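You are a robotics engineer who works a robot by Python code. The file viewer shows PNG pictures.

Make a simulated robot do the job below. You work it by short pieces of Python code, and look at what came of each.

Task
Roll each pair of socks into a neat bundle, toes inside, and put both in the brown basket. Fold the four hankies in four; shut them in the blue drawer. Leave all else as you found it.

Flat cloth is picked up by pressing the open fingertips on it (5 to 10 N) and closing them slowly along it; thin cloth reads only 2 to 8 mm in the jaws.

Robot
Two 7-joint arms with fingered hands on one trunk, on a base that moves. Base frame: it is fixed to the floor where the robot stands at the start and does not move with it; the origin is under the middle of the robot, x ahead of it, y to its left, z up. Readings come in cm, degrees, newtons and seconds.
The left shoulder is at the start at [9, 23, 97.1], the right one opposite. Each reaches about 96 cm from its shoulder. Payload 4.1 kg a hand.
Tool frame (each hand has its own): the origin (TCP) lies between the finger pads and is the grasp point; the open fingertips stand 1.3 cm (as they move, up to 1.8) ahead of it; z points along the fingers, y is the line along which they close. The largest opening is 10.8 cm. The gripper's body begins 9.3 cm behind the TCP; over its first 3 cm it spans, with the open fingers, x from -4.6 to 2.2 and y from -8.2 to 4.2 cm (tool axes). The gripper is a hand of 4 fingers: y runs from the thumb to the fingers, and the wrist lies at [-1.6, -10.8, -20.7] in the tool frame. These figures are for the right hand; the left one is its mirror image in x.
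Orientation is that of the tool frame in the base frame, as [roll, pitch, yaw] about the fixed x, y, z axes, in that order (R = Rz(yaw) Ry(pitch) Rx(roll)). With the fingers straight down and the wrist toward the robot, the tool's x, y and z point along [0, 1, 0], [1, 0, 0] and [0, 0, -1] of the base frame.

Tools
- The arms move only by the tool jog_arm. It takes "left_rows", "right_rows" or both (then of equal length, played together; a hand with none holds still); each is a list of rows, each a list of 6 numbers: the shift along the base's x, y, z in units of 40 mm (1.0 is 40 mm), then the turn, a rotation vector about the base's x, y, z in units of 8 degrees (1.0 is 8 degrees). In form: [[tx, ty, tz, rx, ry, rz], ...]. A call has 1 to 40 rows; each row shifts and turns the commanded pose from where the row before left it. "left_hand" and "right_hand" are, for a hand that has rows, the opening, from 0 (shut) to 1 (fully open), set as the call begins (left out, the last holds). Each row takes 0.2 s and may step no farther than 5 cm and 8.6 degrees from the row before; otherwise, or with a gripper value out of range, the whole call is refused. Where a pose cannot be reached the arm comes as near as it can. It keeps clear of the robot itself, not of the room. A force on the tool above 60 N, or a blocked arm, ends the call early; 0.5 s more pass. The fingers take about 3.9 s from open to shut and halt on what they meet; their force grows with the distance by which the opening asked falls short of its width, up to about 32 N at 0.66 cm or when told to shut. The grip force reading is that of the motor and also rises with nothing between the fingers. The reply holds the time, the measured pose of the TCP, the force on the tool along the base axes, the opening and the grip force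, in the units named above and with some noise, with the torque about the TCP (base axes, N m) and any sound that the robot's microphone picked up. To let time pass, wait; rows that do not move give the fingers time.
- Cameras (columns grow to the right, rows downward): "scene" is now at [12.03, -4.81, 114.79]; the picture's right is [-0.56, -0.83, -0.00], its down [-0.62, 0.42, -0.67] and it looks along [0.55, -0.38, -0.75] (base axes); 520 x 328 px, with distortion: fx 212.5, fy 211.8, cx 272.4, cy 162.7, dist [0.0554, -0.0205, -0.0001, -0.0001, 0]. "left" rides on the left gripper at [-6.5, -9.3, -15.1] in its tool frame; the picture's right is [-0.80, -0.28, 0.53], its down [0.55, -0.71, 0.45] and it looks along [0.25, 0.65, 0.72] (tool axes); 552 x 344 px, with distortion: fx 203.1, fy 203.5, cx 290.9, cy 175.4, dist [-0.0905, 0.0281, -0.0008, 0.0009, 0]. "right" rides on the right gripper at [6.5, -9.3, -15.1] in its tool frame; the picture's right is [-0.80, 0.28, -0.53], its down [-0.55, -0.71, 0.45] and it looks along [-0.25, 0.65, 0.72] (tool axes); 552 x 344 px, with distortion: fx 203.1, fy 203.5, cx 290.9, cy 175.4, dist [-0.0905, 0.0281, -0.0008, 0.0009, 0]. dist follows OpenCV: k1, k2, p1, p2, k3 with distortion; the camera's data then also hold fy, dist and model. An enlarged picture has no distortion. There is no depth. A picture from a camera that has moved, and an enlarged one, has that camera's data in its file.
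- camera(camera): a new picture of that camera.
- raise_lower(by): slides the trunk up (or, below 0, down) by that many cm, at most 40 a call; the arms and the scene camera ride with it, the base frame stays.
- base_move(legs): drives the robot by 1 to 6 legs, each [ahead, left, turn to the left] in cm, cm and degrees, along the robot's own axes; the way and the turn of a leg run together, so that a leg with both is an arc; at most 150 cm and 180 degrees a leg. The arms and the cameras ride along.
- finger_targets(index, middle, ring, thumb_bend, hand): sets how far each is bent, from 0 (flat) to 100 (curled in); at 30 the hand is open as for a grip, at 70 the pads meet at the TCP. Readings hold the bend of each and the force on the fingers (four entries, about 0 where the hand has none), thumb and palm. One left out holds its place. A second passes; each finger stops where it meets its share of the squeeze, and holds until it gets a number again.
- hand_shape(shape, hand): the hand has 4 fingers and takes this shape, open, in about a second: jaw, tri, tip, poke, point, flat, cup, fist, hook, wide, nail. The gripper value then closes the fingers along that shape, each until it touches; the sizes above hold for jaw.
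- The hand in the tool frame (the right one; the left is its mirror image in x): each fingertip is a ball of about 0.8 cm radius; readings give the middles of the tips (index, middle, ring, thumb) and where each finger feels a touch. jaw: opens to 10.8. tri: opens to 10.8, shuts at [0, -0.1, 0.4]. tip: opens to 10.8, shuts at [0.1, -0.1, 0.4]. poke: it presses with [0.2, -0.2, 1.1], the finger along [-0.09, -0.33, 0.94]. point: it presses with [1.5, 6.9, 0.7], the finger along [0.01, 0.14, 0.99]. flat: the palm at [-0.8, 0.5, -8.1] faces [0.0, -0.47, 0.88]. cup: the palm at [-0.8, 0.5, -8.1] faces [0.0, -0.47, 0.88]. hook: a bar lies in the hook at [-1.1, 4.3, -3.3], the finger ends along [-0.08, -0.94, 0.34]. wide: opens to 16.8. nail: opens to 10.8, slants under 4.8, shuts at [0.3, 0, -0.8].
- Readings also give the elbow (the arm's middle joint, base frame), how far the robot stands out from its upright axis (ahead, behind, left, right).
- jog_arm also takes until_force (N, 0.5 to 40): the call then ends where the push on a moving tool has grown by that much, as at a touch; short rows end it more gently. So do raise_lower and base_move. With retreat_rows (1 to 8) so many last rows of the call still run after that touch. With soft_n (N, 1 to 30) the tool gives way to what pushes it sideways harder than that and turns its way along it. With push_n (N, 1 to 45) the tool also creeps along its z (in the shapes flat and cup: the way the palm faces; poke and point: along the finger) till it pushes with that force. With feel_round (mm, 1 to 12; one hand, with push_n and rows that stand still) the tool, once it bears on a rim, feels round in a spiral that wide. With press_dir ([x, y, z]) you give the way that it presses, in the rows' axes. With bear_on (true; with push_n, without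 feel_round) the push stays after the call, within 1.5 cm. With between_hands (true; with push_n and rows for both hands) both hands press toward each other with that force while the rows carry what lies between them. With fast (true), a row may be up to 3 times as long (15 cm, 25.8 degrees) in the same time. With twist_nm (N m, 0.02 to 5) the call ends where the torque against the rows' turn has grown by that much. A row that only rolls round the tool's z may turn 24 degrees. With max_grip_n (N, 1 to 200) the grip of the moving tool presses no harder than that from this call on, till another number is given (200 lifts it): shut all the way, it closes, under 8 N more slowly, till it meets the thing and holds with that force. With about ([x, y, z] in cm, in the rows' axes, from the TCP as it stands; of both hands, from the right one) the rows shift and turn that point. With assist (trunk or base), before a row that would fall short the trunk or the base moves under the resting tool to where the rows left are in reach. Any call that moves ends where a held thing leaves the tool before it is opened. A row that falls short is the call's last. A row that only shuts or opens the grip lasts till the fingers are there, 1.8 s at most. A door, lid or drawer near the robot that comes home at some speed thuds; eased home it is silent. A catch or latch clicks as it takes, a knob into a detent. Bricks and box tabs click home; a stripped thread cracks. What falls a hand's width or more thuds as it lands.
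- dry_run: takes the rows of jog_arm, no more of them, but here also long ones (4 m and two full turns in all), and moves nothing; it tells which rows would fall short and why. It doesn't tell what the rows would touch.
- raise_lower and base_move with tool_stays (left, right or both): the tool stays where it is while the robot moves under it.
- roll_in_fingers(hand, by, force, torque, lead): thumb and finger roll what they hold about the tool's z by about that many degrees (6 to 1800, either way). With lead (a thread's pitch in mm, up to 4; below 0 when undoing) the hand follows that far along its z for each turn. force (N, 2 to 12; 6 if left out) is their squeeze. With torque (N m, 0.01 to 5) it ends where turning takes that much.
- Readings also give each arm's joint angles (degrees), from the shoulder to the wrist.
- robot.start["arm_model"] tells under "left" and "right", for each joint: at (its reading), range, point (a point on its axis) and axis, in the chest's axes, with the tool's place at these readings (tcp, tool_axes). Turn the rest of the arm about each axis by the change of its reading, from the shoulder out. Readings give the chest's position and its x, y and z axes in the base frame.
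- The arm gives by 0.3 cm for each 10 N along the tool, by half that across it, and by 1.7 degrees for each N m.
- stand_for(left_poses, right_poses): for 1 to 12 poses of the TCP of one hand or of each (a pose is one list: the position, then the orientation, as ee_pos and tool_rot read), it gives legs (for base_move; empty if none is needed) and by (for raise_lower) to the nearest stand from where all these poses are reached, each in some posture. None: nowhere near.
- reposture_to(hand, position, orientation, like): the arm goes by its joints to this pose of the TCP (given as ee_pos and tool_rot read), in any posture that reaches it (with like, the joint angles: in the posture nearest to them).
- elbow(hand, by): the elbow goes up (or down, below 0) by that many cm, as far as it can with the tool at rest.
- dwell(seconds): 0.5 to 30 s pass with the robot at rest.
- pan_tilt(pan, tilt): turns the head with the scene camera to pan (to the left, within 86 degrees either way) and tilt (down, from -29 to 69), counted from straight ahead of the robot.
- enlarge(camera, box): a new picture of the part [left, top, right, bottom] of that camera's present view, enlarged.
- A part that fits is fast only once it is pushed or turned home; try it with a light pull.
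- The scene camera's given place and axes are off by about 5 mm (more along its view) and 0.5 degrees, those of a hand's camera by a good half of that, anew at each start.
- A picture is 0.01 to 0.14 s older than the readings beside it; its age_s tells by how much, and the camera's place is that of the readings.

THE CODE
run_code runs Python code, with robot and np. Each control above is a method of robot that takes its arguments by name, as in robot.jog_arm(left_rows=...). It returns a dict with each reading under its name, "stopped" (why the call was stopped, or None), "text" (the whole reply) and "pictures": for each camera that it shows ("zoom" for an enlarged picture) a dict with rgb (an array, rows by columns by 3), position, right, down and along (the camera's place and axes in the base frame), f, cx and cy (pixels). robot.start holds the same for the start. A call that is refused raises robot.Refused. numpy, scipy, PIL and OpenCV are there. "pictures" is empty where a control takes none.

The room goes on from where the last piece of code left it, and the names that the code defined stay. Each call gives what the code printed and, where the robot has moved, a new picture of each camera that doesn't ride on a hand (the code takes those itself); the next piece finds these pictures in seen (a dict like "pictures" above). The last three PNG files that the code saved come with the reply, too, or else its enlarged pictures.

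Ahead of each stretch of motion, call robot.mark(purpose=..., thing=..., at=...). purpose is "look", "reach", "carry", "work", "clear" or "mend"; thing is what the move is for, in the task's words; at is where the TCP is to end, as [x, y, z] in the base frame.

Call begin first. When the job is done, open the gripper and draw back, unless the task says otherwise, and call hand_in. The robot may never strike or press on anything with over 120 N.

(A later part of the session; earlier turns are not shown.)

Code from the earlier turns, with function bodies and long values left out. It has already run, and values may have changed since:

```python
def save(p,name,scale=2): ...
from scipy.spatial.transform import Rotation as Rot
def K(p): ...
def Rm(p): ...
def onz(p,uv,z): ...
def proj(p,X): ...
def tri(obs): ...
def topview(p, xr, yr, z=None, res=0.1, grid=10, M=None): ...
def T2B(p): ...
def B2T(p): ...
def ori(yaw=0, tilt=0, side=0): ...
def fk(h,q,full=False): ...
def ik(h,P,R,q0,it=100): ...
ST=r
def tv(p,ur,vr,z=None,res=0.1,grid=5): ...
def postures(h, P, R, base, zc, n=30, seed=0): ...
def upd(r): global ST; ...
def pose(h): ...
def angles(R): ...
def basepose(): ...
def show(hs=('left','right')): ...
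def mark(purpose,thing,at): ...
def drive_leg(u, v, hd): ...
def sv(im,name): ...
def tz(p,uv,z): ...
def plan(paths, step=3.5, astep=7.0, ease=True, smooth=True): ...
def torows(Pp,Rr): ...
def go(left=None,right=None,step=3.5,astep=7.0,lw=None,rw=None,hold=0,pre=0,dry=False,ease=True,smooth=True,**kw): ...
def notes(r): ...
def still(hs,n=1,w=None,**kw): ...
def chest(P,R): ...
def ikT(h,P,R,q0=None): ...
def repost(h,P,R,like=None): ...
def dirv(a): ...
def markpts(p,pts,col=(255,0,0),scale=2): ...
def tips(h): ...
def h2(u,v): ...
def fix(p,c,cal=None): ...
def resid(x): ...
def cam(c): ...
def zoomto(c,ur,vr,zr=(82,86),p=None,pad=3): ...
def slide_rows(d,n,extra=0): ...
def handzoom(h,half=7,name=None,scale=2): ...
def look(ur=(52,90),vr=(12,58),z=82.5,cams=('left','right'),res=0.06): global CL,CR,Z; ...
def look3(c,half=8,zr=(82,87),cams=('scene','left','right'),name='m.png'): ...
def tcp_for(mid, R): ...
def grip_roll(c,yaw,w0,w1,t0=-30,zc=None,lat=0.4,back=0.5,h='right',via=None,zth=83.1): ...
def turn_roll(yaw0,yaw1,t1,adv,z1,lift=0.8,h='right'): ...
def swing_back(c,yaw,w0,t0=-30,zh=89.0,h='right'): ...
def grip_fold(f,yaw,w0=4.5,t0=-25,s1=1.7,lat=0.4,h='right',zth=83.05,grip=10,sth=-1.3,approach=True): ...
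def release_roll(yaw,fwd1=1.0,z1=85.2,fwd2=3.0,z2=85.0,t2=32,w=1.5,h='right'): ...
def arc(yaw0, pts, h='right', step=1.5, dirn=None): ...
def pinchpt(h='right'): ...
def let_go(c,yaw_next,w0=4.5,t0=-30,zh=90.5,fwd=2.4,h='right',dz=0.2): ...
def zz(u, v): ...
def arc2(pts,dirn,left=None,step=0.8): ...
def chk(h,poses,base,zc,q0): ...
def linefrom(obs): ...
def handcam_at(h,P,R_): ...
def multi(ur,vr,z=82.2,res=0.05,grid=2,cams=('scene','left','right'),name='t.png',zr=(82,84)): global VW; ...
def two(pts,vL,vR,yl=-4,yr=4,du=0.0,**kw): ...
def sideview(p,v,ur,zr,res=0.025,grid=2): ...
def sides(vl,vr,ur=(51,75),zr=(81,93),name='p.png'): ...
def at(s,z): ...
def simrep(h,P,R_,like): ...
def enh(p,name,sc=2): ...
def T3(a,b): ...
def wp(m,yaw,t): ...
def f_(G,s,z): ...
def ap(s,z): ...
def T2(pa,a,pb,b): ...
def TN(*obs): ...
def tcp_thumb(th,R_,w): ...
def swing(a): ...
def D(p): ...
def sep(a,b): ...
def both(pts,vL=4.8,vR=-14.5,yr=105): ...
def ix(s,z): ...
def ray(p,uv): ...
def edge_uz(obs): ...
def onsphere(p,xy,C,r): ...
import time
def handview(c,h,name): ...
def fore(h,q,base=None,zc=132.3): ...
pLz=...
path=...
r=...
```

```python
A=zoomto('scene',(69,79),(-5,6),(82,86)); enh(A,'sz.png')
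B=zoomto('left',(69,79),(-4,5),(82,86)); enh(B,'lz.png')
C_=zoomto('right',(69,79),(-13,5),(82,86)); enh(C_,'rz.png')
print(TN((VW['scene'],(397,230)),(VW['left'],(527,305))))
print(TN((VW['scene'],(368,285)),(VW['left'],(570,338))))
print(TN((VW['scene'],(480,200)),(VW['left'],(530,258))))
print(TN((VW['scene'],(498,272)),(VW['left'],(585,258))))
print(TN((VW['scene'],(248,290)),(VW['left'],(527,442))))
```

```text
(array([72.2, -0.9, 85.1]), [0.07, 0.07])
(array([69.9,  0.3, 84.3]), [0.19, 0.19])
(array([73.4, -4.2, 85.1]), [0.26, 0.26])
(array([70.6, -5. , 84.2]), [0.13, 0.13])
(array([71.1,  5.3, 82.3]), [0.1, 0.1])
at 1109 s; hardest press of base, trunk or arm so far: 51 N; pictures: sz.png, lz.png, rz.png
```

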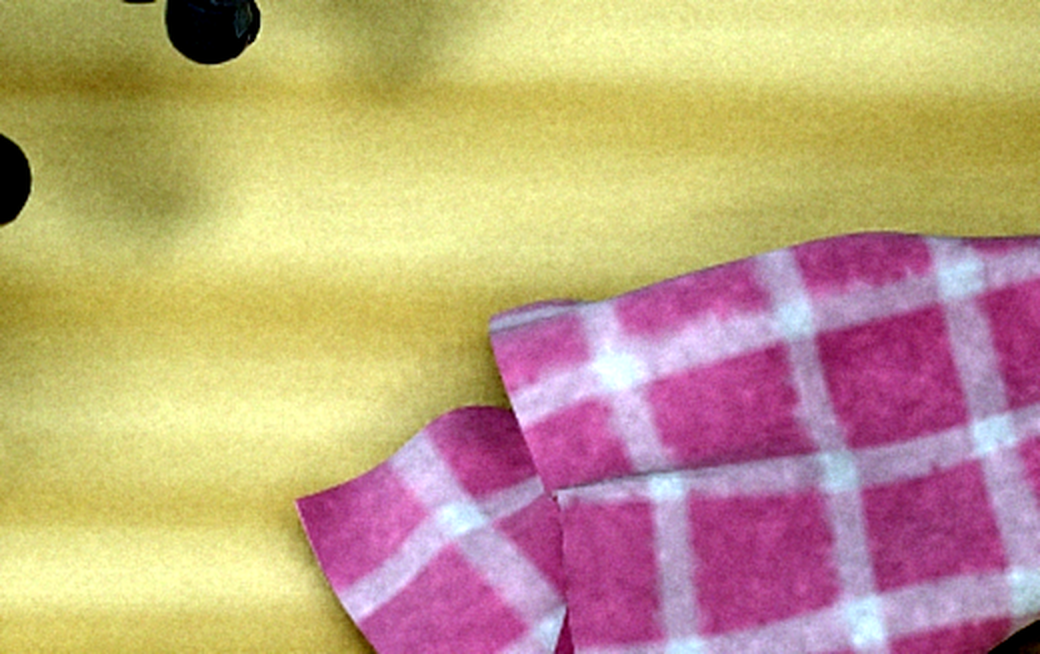

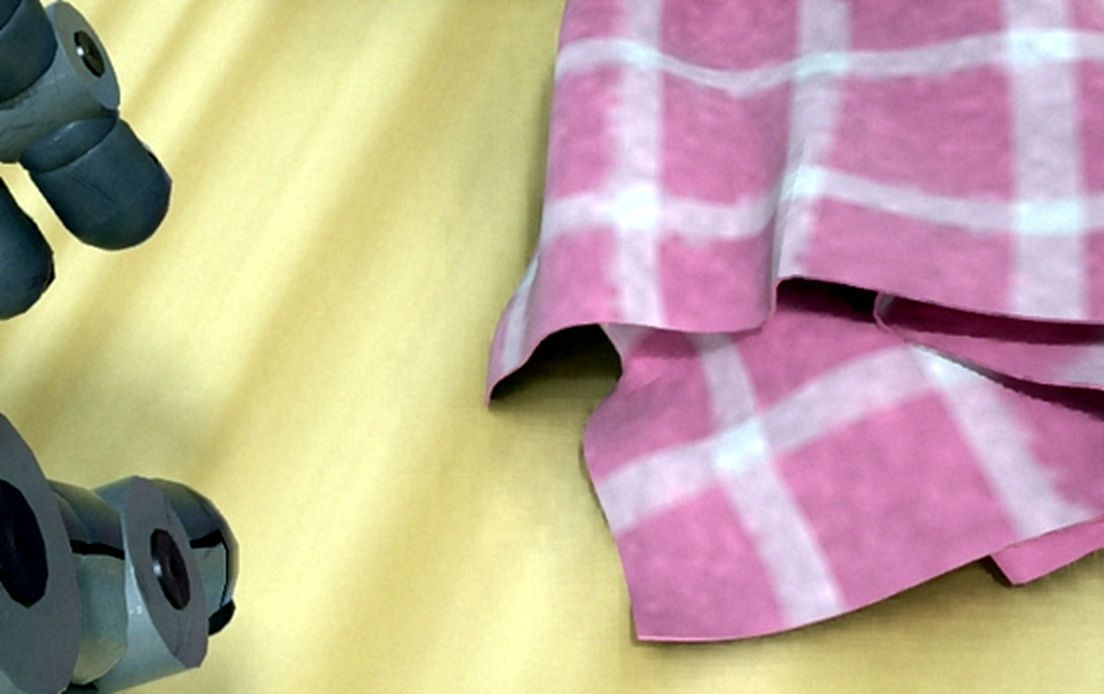

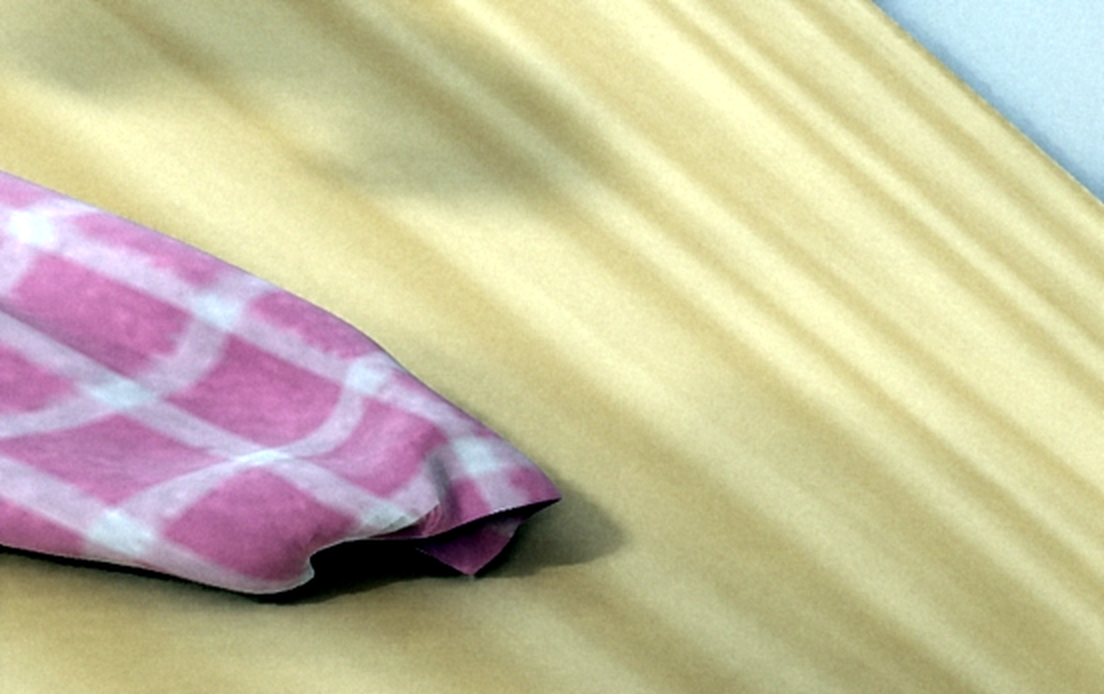

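```python
n=dirv(-53); T=np.array([70.74,1.64,0.])
Rp=ori(-53,-0.5)
mark('mend','pink hanky',(70.7,1.6,83.3))
path=[(T-3.5*n+[0,0,88.5],ori(-51,-6)),(T-2.1*n+[0,0,85],Rp),(T-1.9*n+[0,0,83.85],Rp),(T-0.9*n+[0,0,83.75],Rp),(T+[0,0,83.7],Rp)]
r=go(left=path,dry=True)
if 'every row' in r['text']:
    r=go(left=path[:3],step=1.5,astep=5,lw=3.1)
    r=go(left=path[3:],step=0.6,ease=False)
    show(['left']); print(tips('left').round(1))
    B=zoomto('left',(64,79),(-6,8),(82,86)); enh(B,'lz.png')
    A=zoomto('scene',(62,79),(-12,8),(82,86)); enh(A,'sz.png')
```

```text
6 rows; every row is in reach
left fingertips at the last pose, as now bent (base frame): [[68.5, -19.9, 83.2], [70.3, -19.3, 83.3], [71.9, -18.7, 83.7], [67.8, -15.2, 83.4]]
  >> left joints allow a turn about the tool's z of: [190.0, -130.0]
  >> hardest press of base, trunk or arm so far: 51 N
  >> stops so far: 1
  >> left joints allow a turn about the tool's z of: [190.0, -140.0]
  >> hardest press of base, trunk or arm so far: 51 N
  >> stops so far: 1
left pos [70.76  1.67 83.72] ypr [-53.3  -0.5  -0.1] F [-2.3 -0.  -0.9] w 2.97 gf 0.0 ff [0.0, 0.0, 0.1, 0.1, 0.0, 0.0] q [ 41.  40. -69. 101.  41. -44.  19.] elb [ 44.  38. 111.]
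t 1112.9 base [11.   -5.09 -0.3 ] chest z 132.35
[[71.5 -0.7 83.2]
 [72.9  0.4 83.4]
 [74.2  1.4 83.8]
 [69.4  3.7 83.4]]
at 1113 s; hardest press of base, trunk or arm so far: 51 N; pictures: scene, lz.png, sz.png
```

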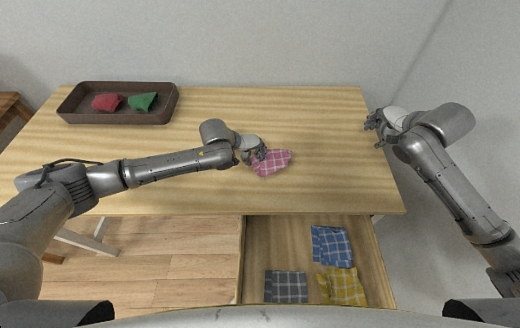

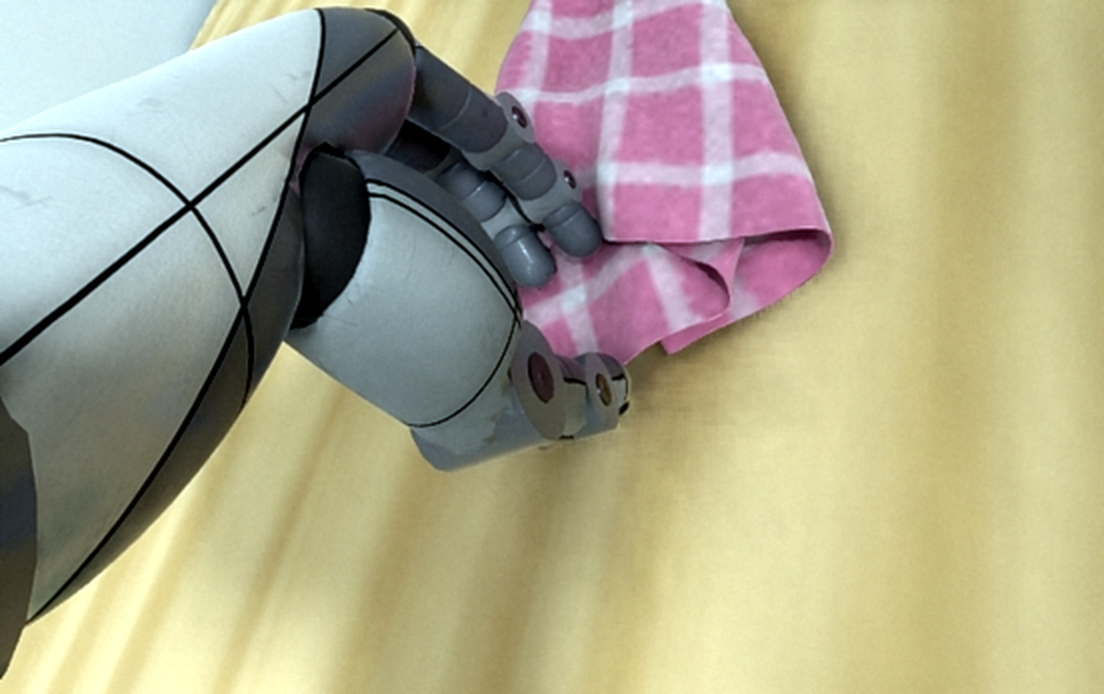

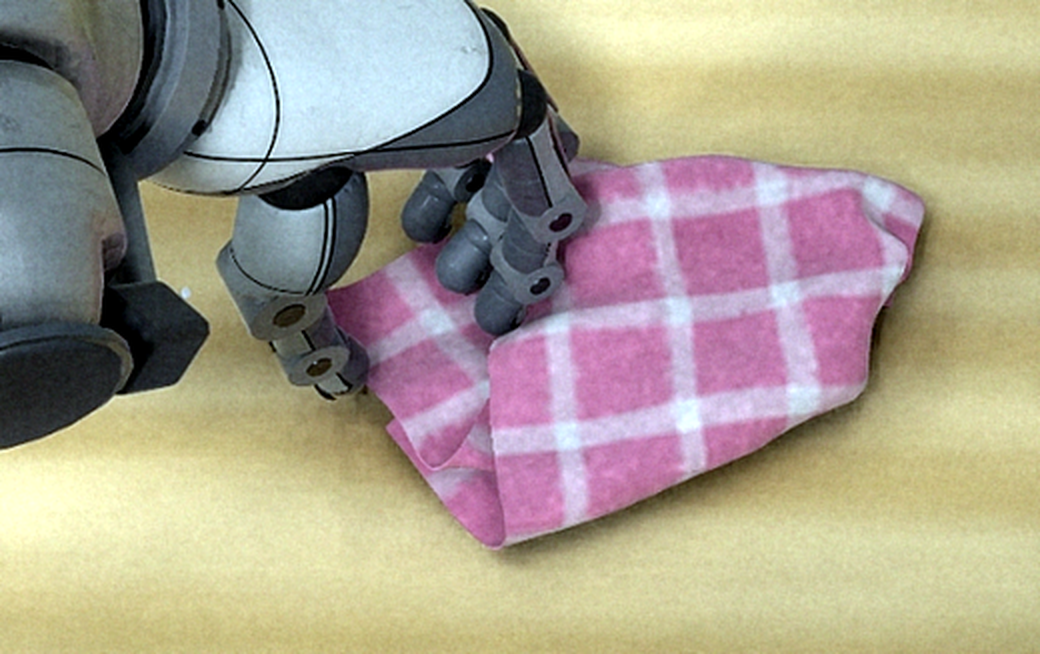

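```python
r=go(left=[(T+0.35*n+[0,0,83.4],Rp)],step=0.5)
r=still(['left'],4,push_n=7)
r=upd(robot.jog_arm(left_rows=slide_rows(-0.8*n,6,3),left_hand=0,push_n=7,max_grip_n=10)); notes(r)
show(['left']); print(tips('left').round(1))
B=zoomto('left',(64,79),(-6,8),(82,86)); enh(B,'lz0.png')
P,_=pose('left')
if ST['left_gripper_force']>6:
    r=go(left=[(P+[0,0.3,2.2],Rp),(P+[0,0.8,6],Rp)],step=1.0)
    show(['left'])
    B=zoomto('left',(64,79),(-6,8),(82,89)); enh(B,'lz.png')
    A=zoomto('scene',(62,79),(-12,8),(82,89)); enh(A,'sz.png')
```

```text
>> left joints allow a turn about the tool's z of: [190.0, -140.0]
  >> hardest press of base, trunk or arm so far: 51 N
  >> stops so far: 1
  >> left_mean force: [-1.83, -1.05, 5.63]
  >> left_touch: [-, -, -, [-0.18, -2.71, 1.28]]
  >> right_mean force: [0.81, 1.0, 1.15]
  >> left joints allow a turn about the tool's z of: [190.0, -140.0]
  >> hardest press of base, trunk or arm so far: 51 N
  >> stops so far: 1
  >> left_mean force: [0.1, -2.88, 7.28]
  >> left_touch: [-, -, -, [-0.41, -1.52, 1.43]]
  >> right_mean force: [0.97, 1.01, 0.4]
  >> left joints allow a turn about the tool's z of: [190.0, -140.0]
  >> hardest press of base, trunk or arm so far: 51 N
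  >> stops so far: 1
left pos [70.59  1.89 83.29] ypr [-52.9  -0.8   0.1] F [ 0.9 -2.2  8.3] w 0.0 gf 10.1 ff [0.0, 0.0, 0.0, 0.0, 2.7, 0.0] q [ 40.  40. -68. 100.  40. -43.  20.] elb [ 44.  38. 110.]
t 1116.8 base [11.   -5.09 -0.3 ] chest z 132.36
[[70.2  1.  82.7]
 [71.5  2.2 82.7]
 [72.7  3.5 83.2]
 [69.9  2.6 82.9]]
  >> left joints allow a turn about the tool's z of: [190.0, -120.0]
  >> hardest press of base, trunk or arm so far: 51 N
  >> stops so far: 1
left pos [70.48  2.71 88.79] ypr [-52.9  -0.6  -0.1] F [-0.7 -1.9 -1.8] w 0.0 gf 10.5 ff [0.1, 0.0, 0.0, 0.0, 0.1, 0.1] q [ 43.  44. -66. 108.  43. -48.  22.] elb [ 44.  40. 113.]
t 1118.9 base [11.   -5.09 -0.3 ] chest z 132.35
at 1119 s; hardest press of base, trunk or arm so far: 51 N; pictures: scene, lz0.png, lz.png, sz.png
```

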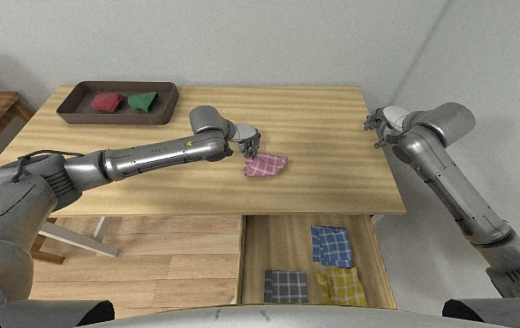

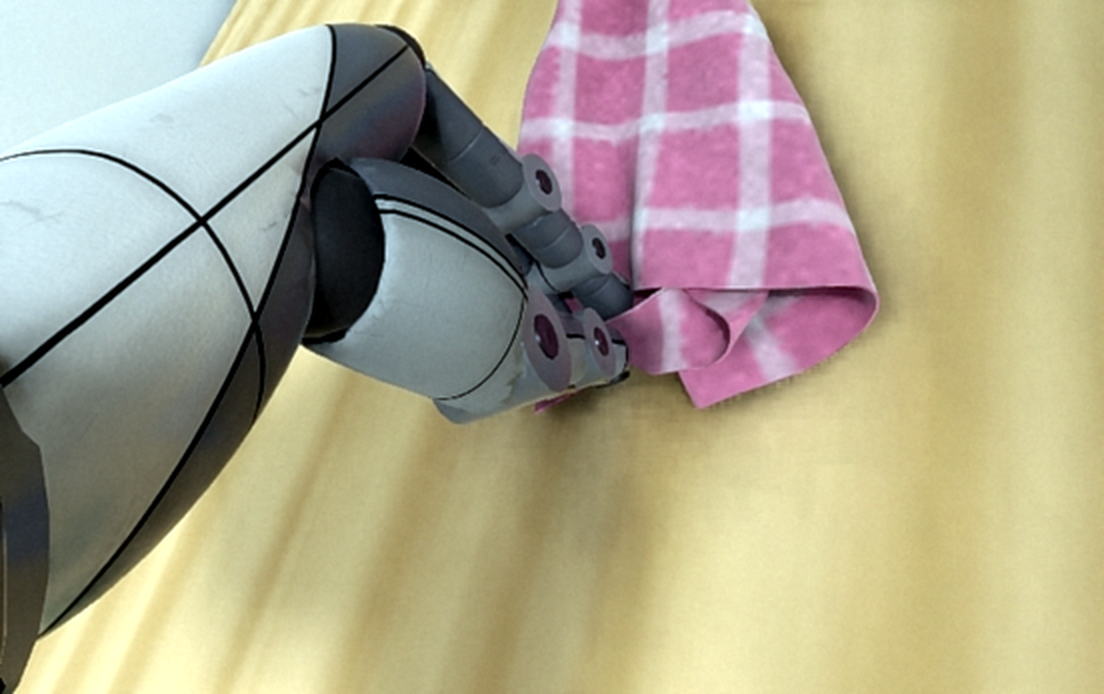

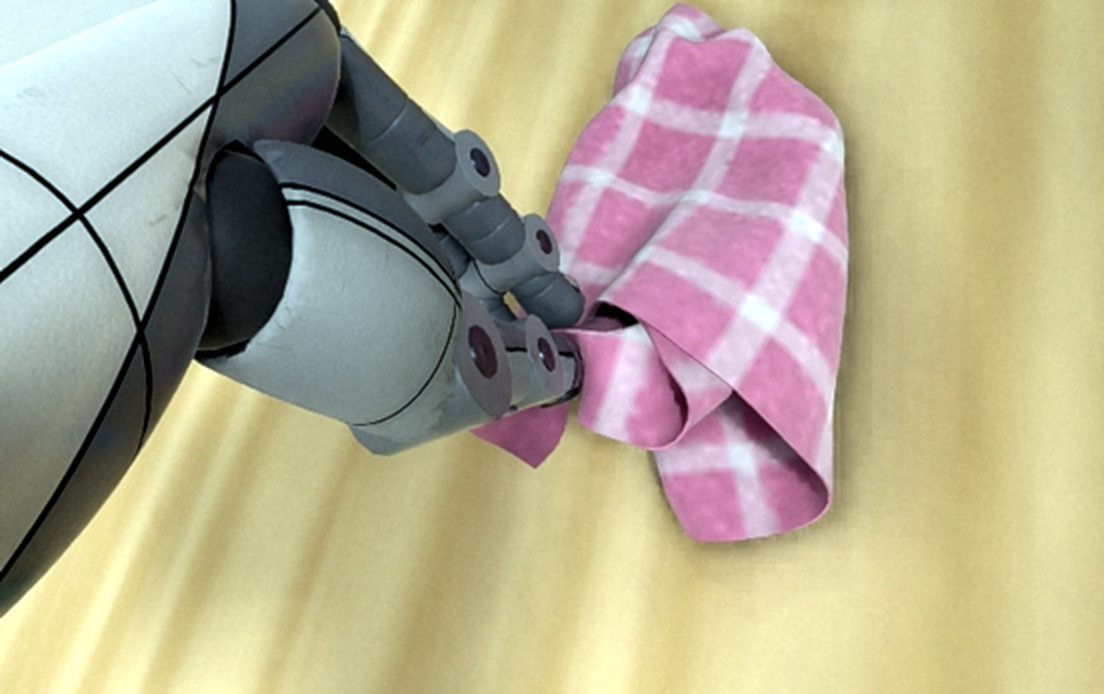

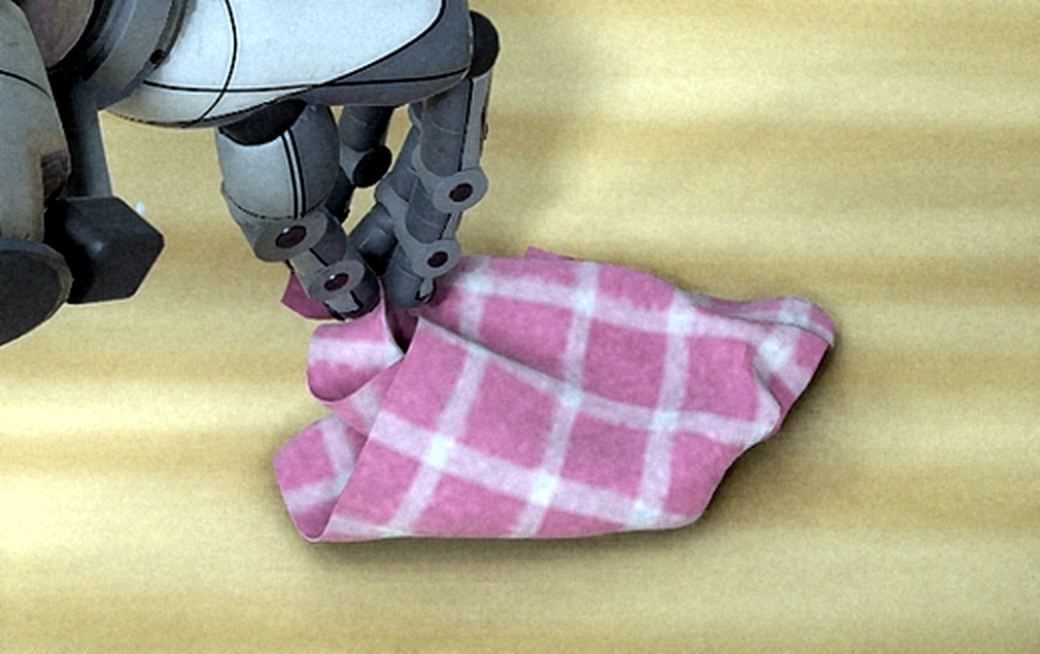

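```python
L=[((70.5,3.5,98),ori(-45,-5)),((70.5,6,109),ori(-30,-14)),((70,8,118),ori(-15,-22))]
R_=[((68.5,-31,99),ori(6,-7,22)),((67.5,-22,98.5),ori(4,-4,45)),((67,-14,98),ori(3,-2,62))]
chk('left',L,basepose(),132.3,ST['left_joint angles']); chk('right',R_,basepose(),132.3,ST['right_joint angles'])
r=go(left=L,right=R_,dry=True,step=2,astep=5)
if 'every row' in r['text']:
    mark('mend','pink hanky',(70,8,118))
    go(left=L,right=R_,step=2,astep=5,hold=2,rw=3.6); show(['left','right']); time.sleep(1.5)
    GA=zoomto('scene',(62,80),(-4,20),(83,119)); enh(GA,'z.png')
    GR=zoomto('right',(62,80),(0,16),(83,116)); enh(GR,'r.png')
    GL=cam('left'); enh(GL,'l.png')
```

```text
l [70.5  3.5 98. ] [-45.  -5.   0.] q [ 44.  48. -60. 118.  40. -56.  34.] e 0.0 elb [ 44.  42. 115.] wr [ 63.  14. 118.]
l [ 70.5   6.  109. ] [-30. -14.   0.] q [ 43.  52. -51. 131.  30. -67.  52.] e 0.0 elb [ 43.  44. 117.] wr [ 58.  15. 126.]
l [ 70   8 118] [-15. -22.   0.] q [ 46.  52. -47. 139.  22. -84.  66.] e 0.0 elb [ 45.  44. 119.] wr [ 53.  14. 133.]
r [ 68.5 -31.   99. ] [ 6. -7. 22.] q [  9.  36. -11. 124.  40. -70.  34.] e 0.0 elb [ 27. -51. 102.] wr [ 57. -42. 116.]
r [ 67.5 -22.   98.5] [ 4. -4. 45.] q [  7.  27. -10. 121.  50. -64.  38.] e 0.0 elb [ 26. -46.  99.] wr [ 57. -39. 111.]
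r [ 67 -14  98] [ 3. -2. 62.] q [  5.  17. -12. 118.  55. -57.  39.] e 0.0 elb [ 25. -40.  96.] wr [ 57. -34. 106.]
16 rows; every row is in reach
left fingertips at the last pose, as now bent (base frame): [[69.6, -12.2, 117.8], [70.4, -10.6, 117.6], [70.9, -8.8, 118.0], [68.8, -10.8, 117.3]]
right fingertips at the last pose, as now bent (base frame): [[64.2, -31.4, 98.6], [64.1, -32.2, 97.1], [63.9, -33.4, 95.6], [57.5, -30.6, 97.5]]
  >> left_mean force: [-1.25, -1.86, -1.97]
  >> right_mean force: [0.94, -0.87, 0.35]
  >> left joints allow a turn about the tool's z of: [260.0, -40.0]
  >> right joints allow a turn about the tool's z of: [130.0, -200.0]
  >> hardest press of base, trunk or arm so far: 51 N
  >> stops so far: 1
left pos [ 70.01   8.04 118.  ] ypr [-15.  -21.5   0.1] F [-0.4 -2.1 -3. ] w 0.0 gf 9.7 ff [0.1, 0.0, 0.0, 0.0, 0.0, 0.0] q [ 46.  52. -46. 140.  22. -85.  65.] elb [ 45.  44. 119.]
right pos [ 67.01 -13.93  98.05] ypr [ 3.2 -2.1 62.1] F [ 1.1 -0.7  0.3] w 3.62 gf 0.1 ff [0.0, 0.0, 0.1, 0.0, 0.1, 0.0] q [  5.  18. -12. 119.  54. -56.  40.] elb [ 24. -40.  96.]
t 1123.8 base [11.   -5.09 -0.3 ] chest z 132.35
at 1125 s; hardest press of base, trunk or arm so far: 51 N; pictures: scene, z.png, r.png, l.png
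```

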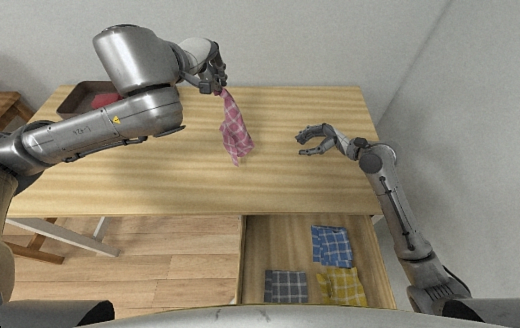

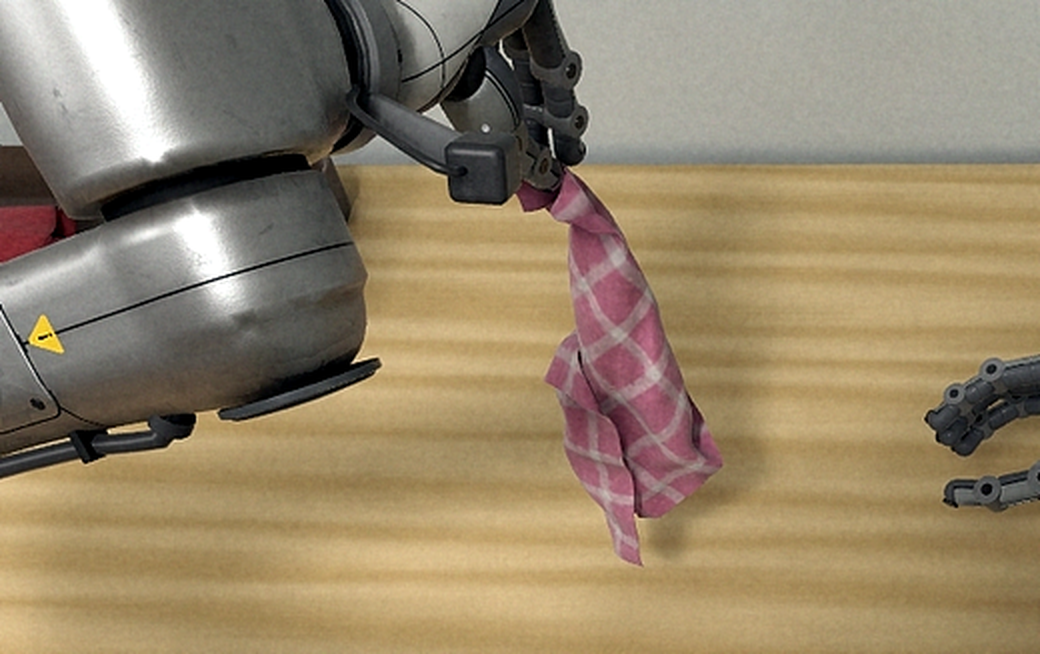

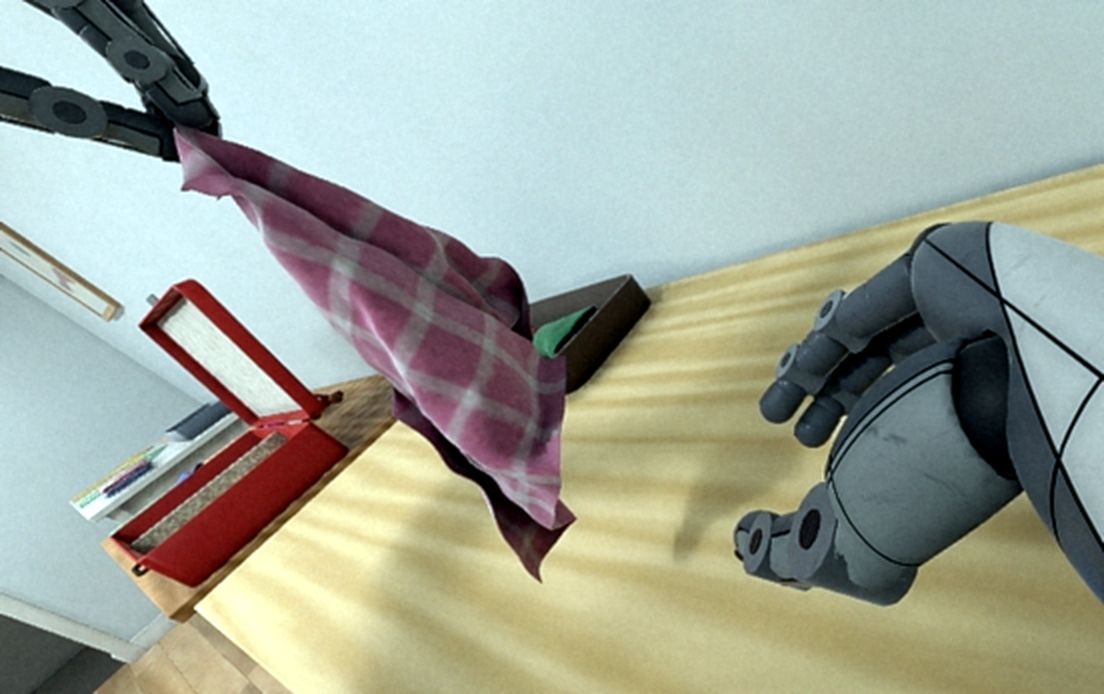

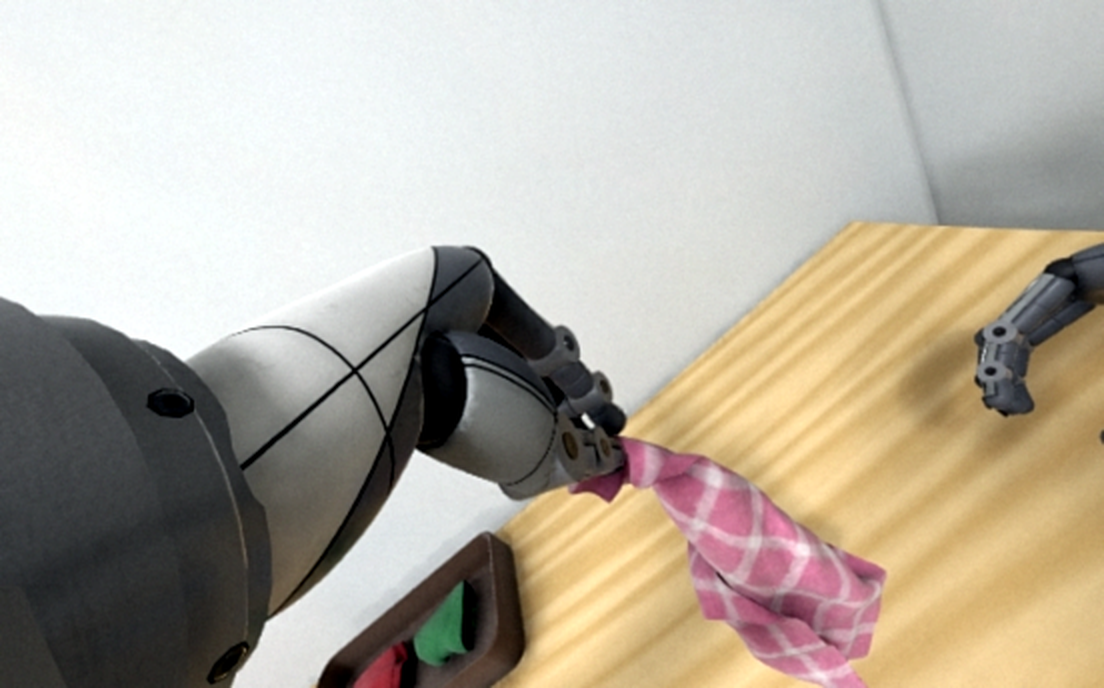

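```python
GA=fix(robot.enlarge(camera='scene',box=[205,110,275,170])['pictures']['zoom'],'scene'); enh(GA,'z.png')
GR=zoomto('right',(65,77),(1,14),(85,105)); enh(GR,'r.png')
GL=fix(robot.enlarge(camera='left',box=[270,205,460,343])['pictures']['zoom'],'left'); enh(GL,'l.png')
```

```text
at 1125 s; hardest press of base, trunk or arm so far: 51 N; pictures: z.png, r.png, l.png
```

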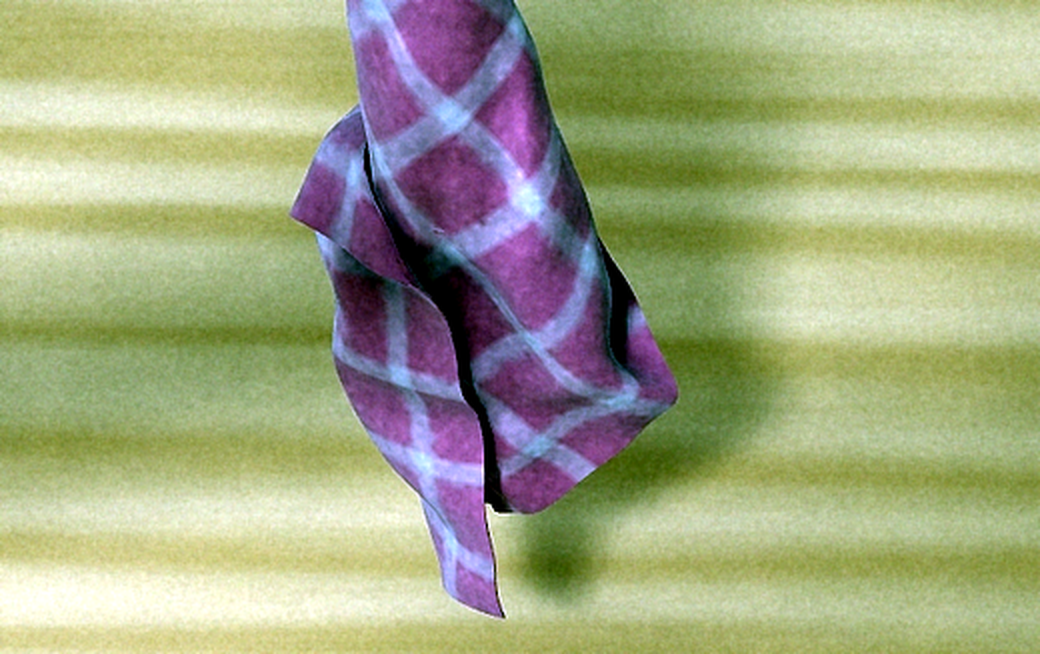

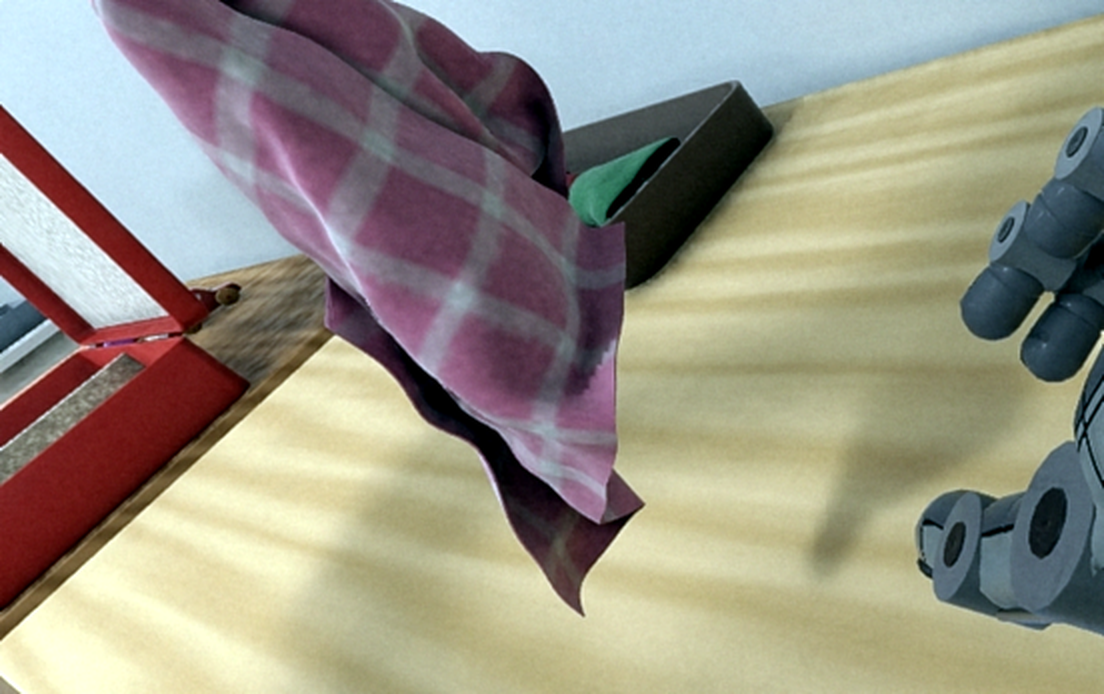

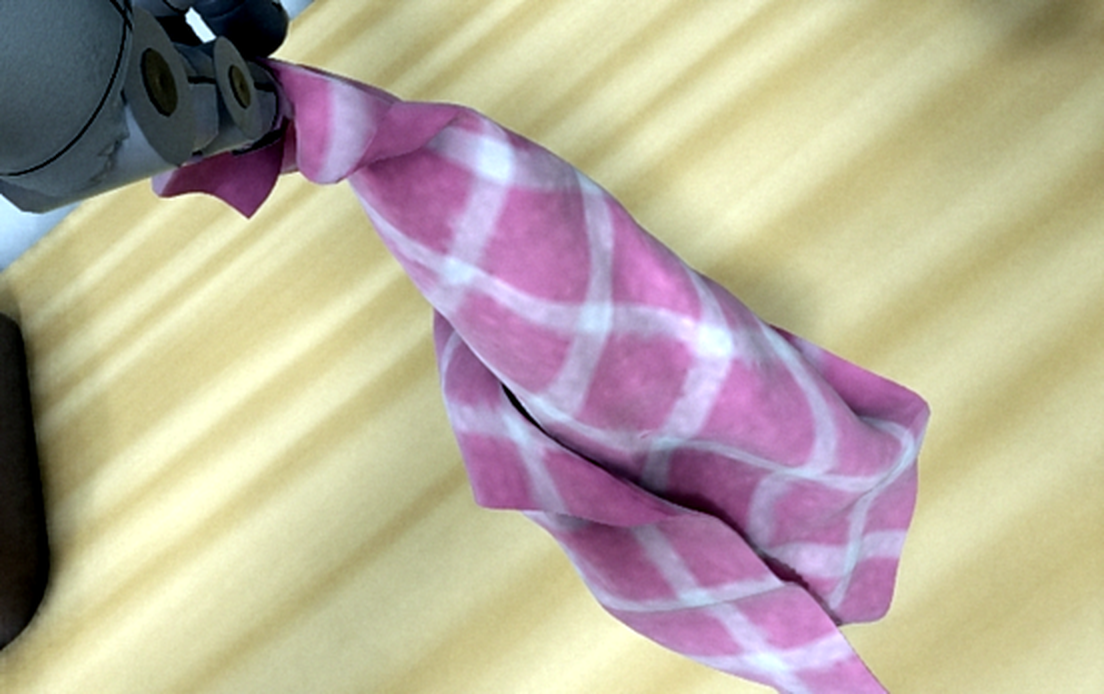

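```python
print('side corner',TN((GA,(291,215)),(GL,(477,505))),TN((GA,(291,215)),(GR,(326,328))))
print('lowest',TN((GA,(503,616)),(GR,(583,614))))
print('right pt',TN((GA,(678,400)),(GL,(930,410)),(GR,(625,225))))
print('flute bottom',TN((GA,(535,511)),(GL,(885,618)),(GR,(600,522))))
print('x',TN((GA,(530,200)),(GL,(715,340))),TN((GA,(450,115)),(GL,(595,320))))
print('edge',TN((GA,(455,335)),(GL,(720,522))),TN((GA,(482,410)),(GL,(795,585))))
G2=zoomto('right',(69,80),(2,12),(92,118)); enh(G2,'r.png')
G3=fix(robot.enlarge(camera='right',box=[300,140,370,185])['pictures']['zoom'],'right')
uv=proj(cam('right'),T2B(np.array([[74,6,98.]])))[0]; print(uv)
G3=fix(robot.enlarge(camera='right',box=[int(uv[0]-45),int(uv[1]-30),int(uv[0]+45),int(uv[1]+30)])['pictures']['zoom'],'right'); enh(G3,'r2.png')
```

```text
side corner (array([ 68.5,  10.9, 103.3]), [0.05, 0.05]) (array([ 67.2,  10.7, 103.2]), [1.07, 1.07])
lowest (array([63.2,  6.1, 90.9]), [0.16, 0.16])
right pt (array([67.4,  0.1, 99.7]), [2.02, 1.79, 3.76])
flute bottom (array([65.5,  5. , 93.2]), [0.22, 0.09, 0.15])
x (array([ 66.4,   3.8, 106.1]), [0.01, 0.01]) (array([ 66.6,   5.5, 109. ]), [0.03, 0.03])
edge (array([ 66. ,   6.4, 101.2]), [0.02, 0.02]) (array([65.1,  6. , 98.9]), [0.07, 0.07])
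[207.7  176.98]
at 1125 s; hardest press of base, trunk or arm so far: 51 N; pictures: r.png, r2.png
```

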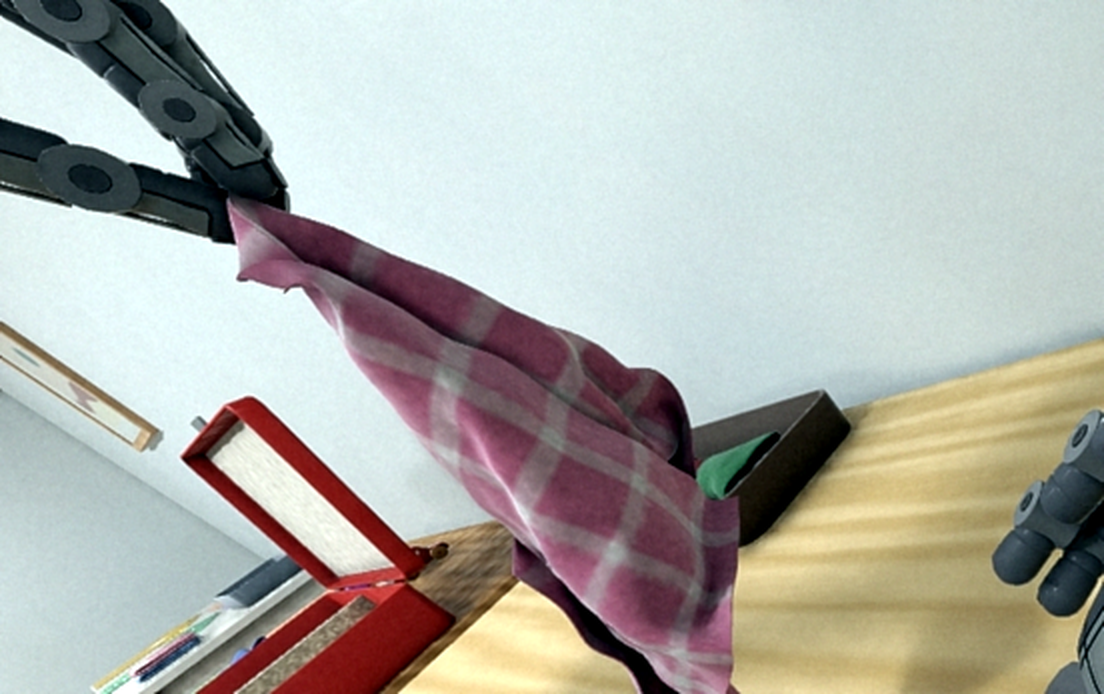

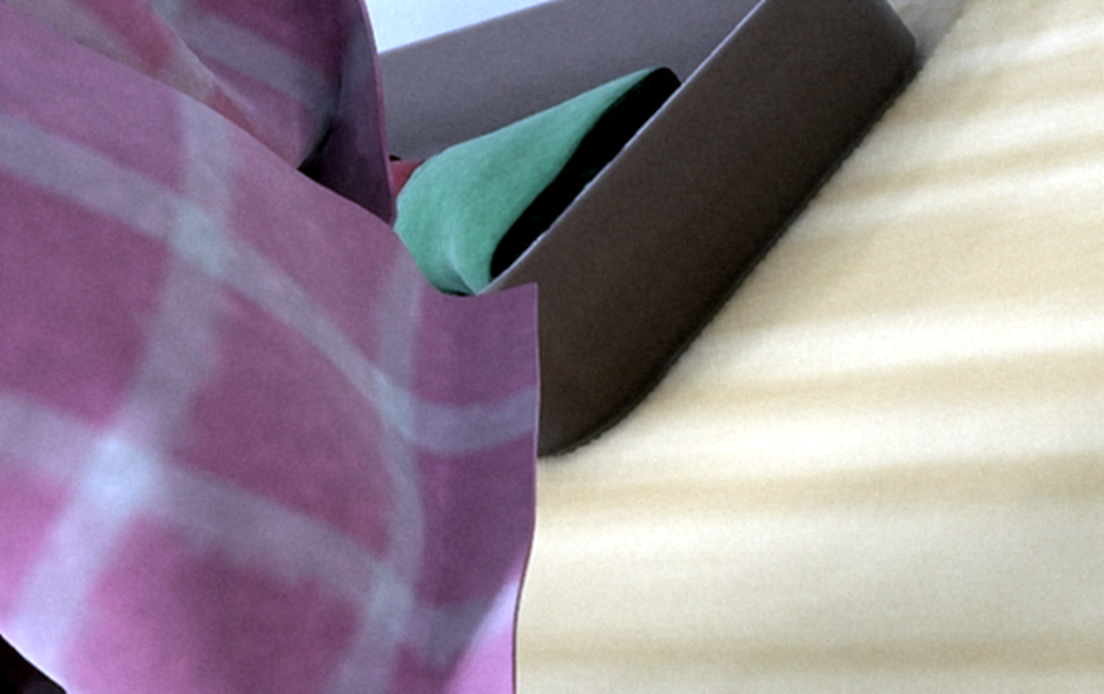

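```python
print('A2',TN((GA,(598,235)),(GL,(775,325)),(GR,(625,225))), TN((GL,(775,325)),(GR,(625,225))))
def line_pts(p,xy,ts,others):
    o=B2T(np.array(p['position'])); d=B2T(ray(p,h2(*xy))[0])
    for t in ts:
        X=o+t*d; print(t,X.round(1),[ (proj(q,T2B(X))[0]*2+0.5).round() for q in others], 'dist',np.linalg.norm(X-pose('left')[0]).round(1))
print('corner ray'); line_pts(GR,(625,225),(30,32,34,35,36,37,38,40),(GA,GL))
print('x11 ray'); line_pts(GR,(572,275),(30,32,33,34,35,36,38),(GA,GL))
print('x21 ray'); line_pts(GR,(492,205),(30,32,33,34,35,36,38),(GA,GL))
print('x22', TN((GR,(457,300)),(GA,(590,262))), 'x12',TN((GR,(570,345)),(GA,(612,350))),'x13',TN((GR,(545,430)),(GA,(625,400)),(GL,(905,440))))
print('bend',TN((GA,(678,400)),(GL,(930,410))))
```

```text
A2 (array([ 70.5,   2.1, 100.2]), [0.76, 1.49, 1.53]) (array([ 70.4,   1.4, 100.2]), [1.43, 1.43])
corner ray
30 [ 71.2   0.3 101.2] [array([684., 198.]), array([740., 209.])] dist 18.6
32 [ 72.1   2.  100.5] [array([630., 190.]), array([680., 236.])] dist 18.6
34 [73.   3.6 99.9] [array([577., 182.]), array([624., 260.])] dist 18.8
35 [73.5  4.5 99.6] [array([552., 178.]), array([598., 272.])] dist 19.0
36 [73.9  5.3 99.3] [array([526., 174.]), array([572., 283.])] dist 19.3
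37 [74.4  6.1 99. ] [array([501., 170.]), array([548., 294.])] dist 19.6
38 [74.8  7.  98.7] [array([477., 166.]), array([524., 304.])] dist 19.9
40 [75.8  8.6 98.1] [array([429., 158.]), array([480., 323.])] dist 20.7
x11 ray
30 [ 69.3   1.2 101. ] [array([650., 252.]), array([774., 282.])] dist 18.4
32 [ 70.    2.9 100.4] [array([593., 246.]), array([710., 312.])] dist 18.4
33 [ 70.4   3.8 100.1] [array([566., 243.]), array([680., 326.])] dist 18.4
34 [70.8  4.7 99.8] [array([538., 240.]), array([652., 340.])] dist 18.6
35 [71.2  5.5 99.5] [array([511., 237.]), array([624., 353.])] dist 18.8
36 [71.6  6.4 99.1] [array([485., 234.]), array([597., 366.])] dist 19.0
38 [72.4  8.1 98.5] [array([433., 229.]), array([546., 390.])] dist 19.6
x21 ray
30 [ 69.4   2.  103.8] [array([615., 177.]), array([709., 243.])] dist 15.4
32 [ 70.2   3.7 103.4] [array([554., 167.]), array([641., 273.])] dist 15.2
33 [ 70.6   4.6 103.2] [array([524., 162.]), array([609., 288.])] dist 15.2
34 [ 71.    5.5 103. ] [array([495., 158.]), array([578., 302.])] dist 15.3
35 [ 71.4   6.4 102.8] [array([466., 153.]), array([548., 315.])] dist 15.4
36 [ 71.8   7.3 102.6] [array([437., 148.]), array([519., 328.])] dist 15.6
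38 [ 72.6   9.1 102.1] [array([381., 139.]), array([464., 352.])] dist 16.1
x22 (array([ 67.2,   2.6, 102.6]), [0.21, 0.21]) x12 (array([67.8,  2.4, 98.9]), [0.38, 0.38]) x13 (array([65.8,  1.8, 98.4]), [0.28, 0.17, 0.25])
bend (array([66.4,  0.5, 97.7]), [0.04, 0.04])
at 1125 s; hardest press of base, trunk or arm so far: 51 N; pictures: none, as the robot has not moved
```

```python
L=[((69,6,117),ori(-45,-20)),((67.5,3.5,116),ori(-75,-18)),((66,2,115.5),ori(-98,-16))]
R_=[((69.5,-14,98),ori(15,-2,62)),((71.5,-13.5,98),ori(25,-2,63)),((72.5,-12,98),ori(33,-2,64))]
chk('left',L,basepose(),132.3,ST['left_joint angles']); chk('right',R_+[((63,-0.5,98.5),ori(33,-2,66))],basepose(),132.3,ST['right_joint angles'])
r=go(left=L,right=R_,dry=True,step=2,astep=5)
Rz=Rot.from_euler('z',-83,degrees=True).as_matrix()
print('corner then',(Rz@(np.array([73.1,3.7,99.8])-[70,8,118])+[66,2,115.5]).round(1))
```

```text
l [ 69   6 117] [-45. -20.   0.] q [ 46.  61. -44. 135.  48. -54.  39.] e 0.0 elb [ 42.  48. 123.] wr [ 58.  19. 133.]
l [ 67.5   3.5 116. ] [-75. -18.   0.] q [ 59.  65. -51. 125.  93. -43.  -7.] e 0.0 elb [ 45.  48. 129.] wr [ 65.  20. 132.]
l [ 66.    2.  115.5] [-98. -16.   0.] q [ 63.  57. -49. 113. 117. -58. -38.] e 0.0 elb [ 48.  44. 128.] wr [ 70.  18. 132.]
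r [ 69.5 -14.   98. ] [15. -2. 62.] q [ 15.  24. -13. 107.  73. -59.  28.] e 0.0 elb [ 31. -43.  99.] wr [ 64. -35. 106.]
r [ 71.5 -13.5  98. ] [25. -2. 63.] q [ 23.  26. -14.  95.  87. -64.  16.] e 0.0 elb [ 36. -43. 102.] wr [ 70. -36. 106.]
r [ 72.5 -12.   98. ] [33. -2. 64.] q [ 30.  24. -15.  85.  94. -70.   9.] e 0.0 elb [ 40. -42. 104.] wr [ 74. -34. 105.]
r [63.  -0.5 98.5] [33. -2. 66.] q [ 20.  18. -25. 105.  79. -61.  25.] e 0.0 elb [ 34. -39.  99.] wr [ 64. -23. 105.]
18 rows; every row is in reach
left fingertips at the last pose, as now bent (base frame): [[63.0, -16.1, 115.2], [64.7, -16.6, 115.1], [66.5, -16.9, 115.6], [64.3, -15.1, 114.9]]
right fingertips at the last pose, as now bent (base frame): [[68.9, -29.6, 98.6], [69.1, -30.3, 97.1], [69.6, -31.3, 95.6], [64.1, -31.6, 97.5]]
corner then [62.1 -1.6 97.3]
at 1125 s; hardest press of base, trunk or arm so far: 51 N; pictures: scene
```

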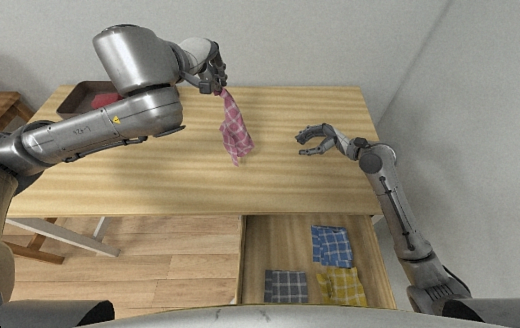

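```python
R_=[((67.5,-13.5,98.3),ori(14,-2,62)),((68,-12.8,98.6),ori(25,-2,63)),((68,-11.5,98.8),ori(33,-2,64))]
r=go(left=L,right=R_,dry=True,step=2,astep=5)
if 'every row' in r['text']:
    mark('mend','pink hanky',(62.5,-1,99))
    go(left=L,right=R_,step=2,astep=5,hold=3); show(['left','right']); time.sleep(1.5)
    GA=zoomto('scene',(56,72),(-8,12),(88,106)); enh(GA,'z.png')
    GR=zoomto('right',(57,71),(-5,7),(90,106)); enh(GR,'r.png')
    GL=zoomto('left',(56,72),(-8,12),(88,106)); enh(GL,'l.png')
```

```text
18 rows; every row is in reach
left fingertips at the last pose, as now bent (base frame): [[63.0, -16.1, 115.2], [64.7, -16.6, 115.1], [66.5, -16.9, 115.6], [64.3, -15.1, 114.9]]
right fingertips at the last pose, as now bent (base frame): [[64.7, -27.9, 99.4], [64.9, -28.6, 97.8], [65.4, -29.6, 96.4], [59.9, -30.0, 98.3]]
  >> left_mean force: [0.04, -0.51, -1.22]
  >> right_mean force: [2.15, -0.65, 0.82]
  >> left joints allow a turn about the tool's z of: [160.0, -170.0]
  >> right joints allow a turn about the tool's z of: [170.0, -90.0]
  >> hardest press of base, trunk or arm so far: 51 N
  >> stops so far: 1
left pos [ 66.02   1.95 115.54] ypr [-97.8 -16.3  -0.1] F [ 0.4 -0.5 -1.3] w 0.0 gf 10.1 ff [0.0, 0.0, 0.1, 0.0, 0.0, 0.0] q [ 60.  56. -44. 114. 115. -61. -36.] elb [ 48.  44. 127.]
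right pos [ 68.08 -11.52  98.78] ypr [32.9 -2.  63.8] F [2.3 0.  0.9] w 3.62 gf 0.1 ff [0.0, 0.0, 0.0, 0.1, 0.1, 0.0] q [ 22.  24. -14.  99.  89. -70.  16.] elb [ 36. -43. 101.]
t 1129.8 base [11.   -5.09 -0.3 ] chest z 132.31
at 1133 s; hardest press of base, trunk or arm so far: 51 N; pictures: scene, z.png, r.png, l.png
```

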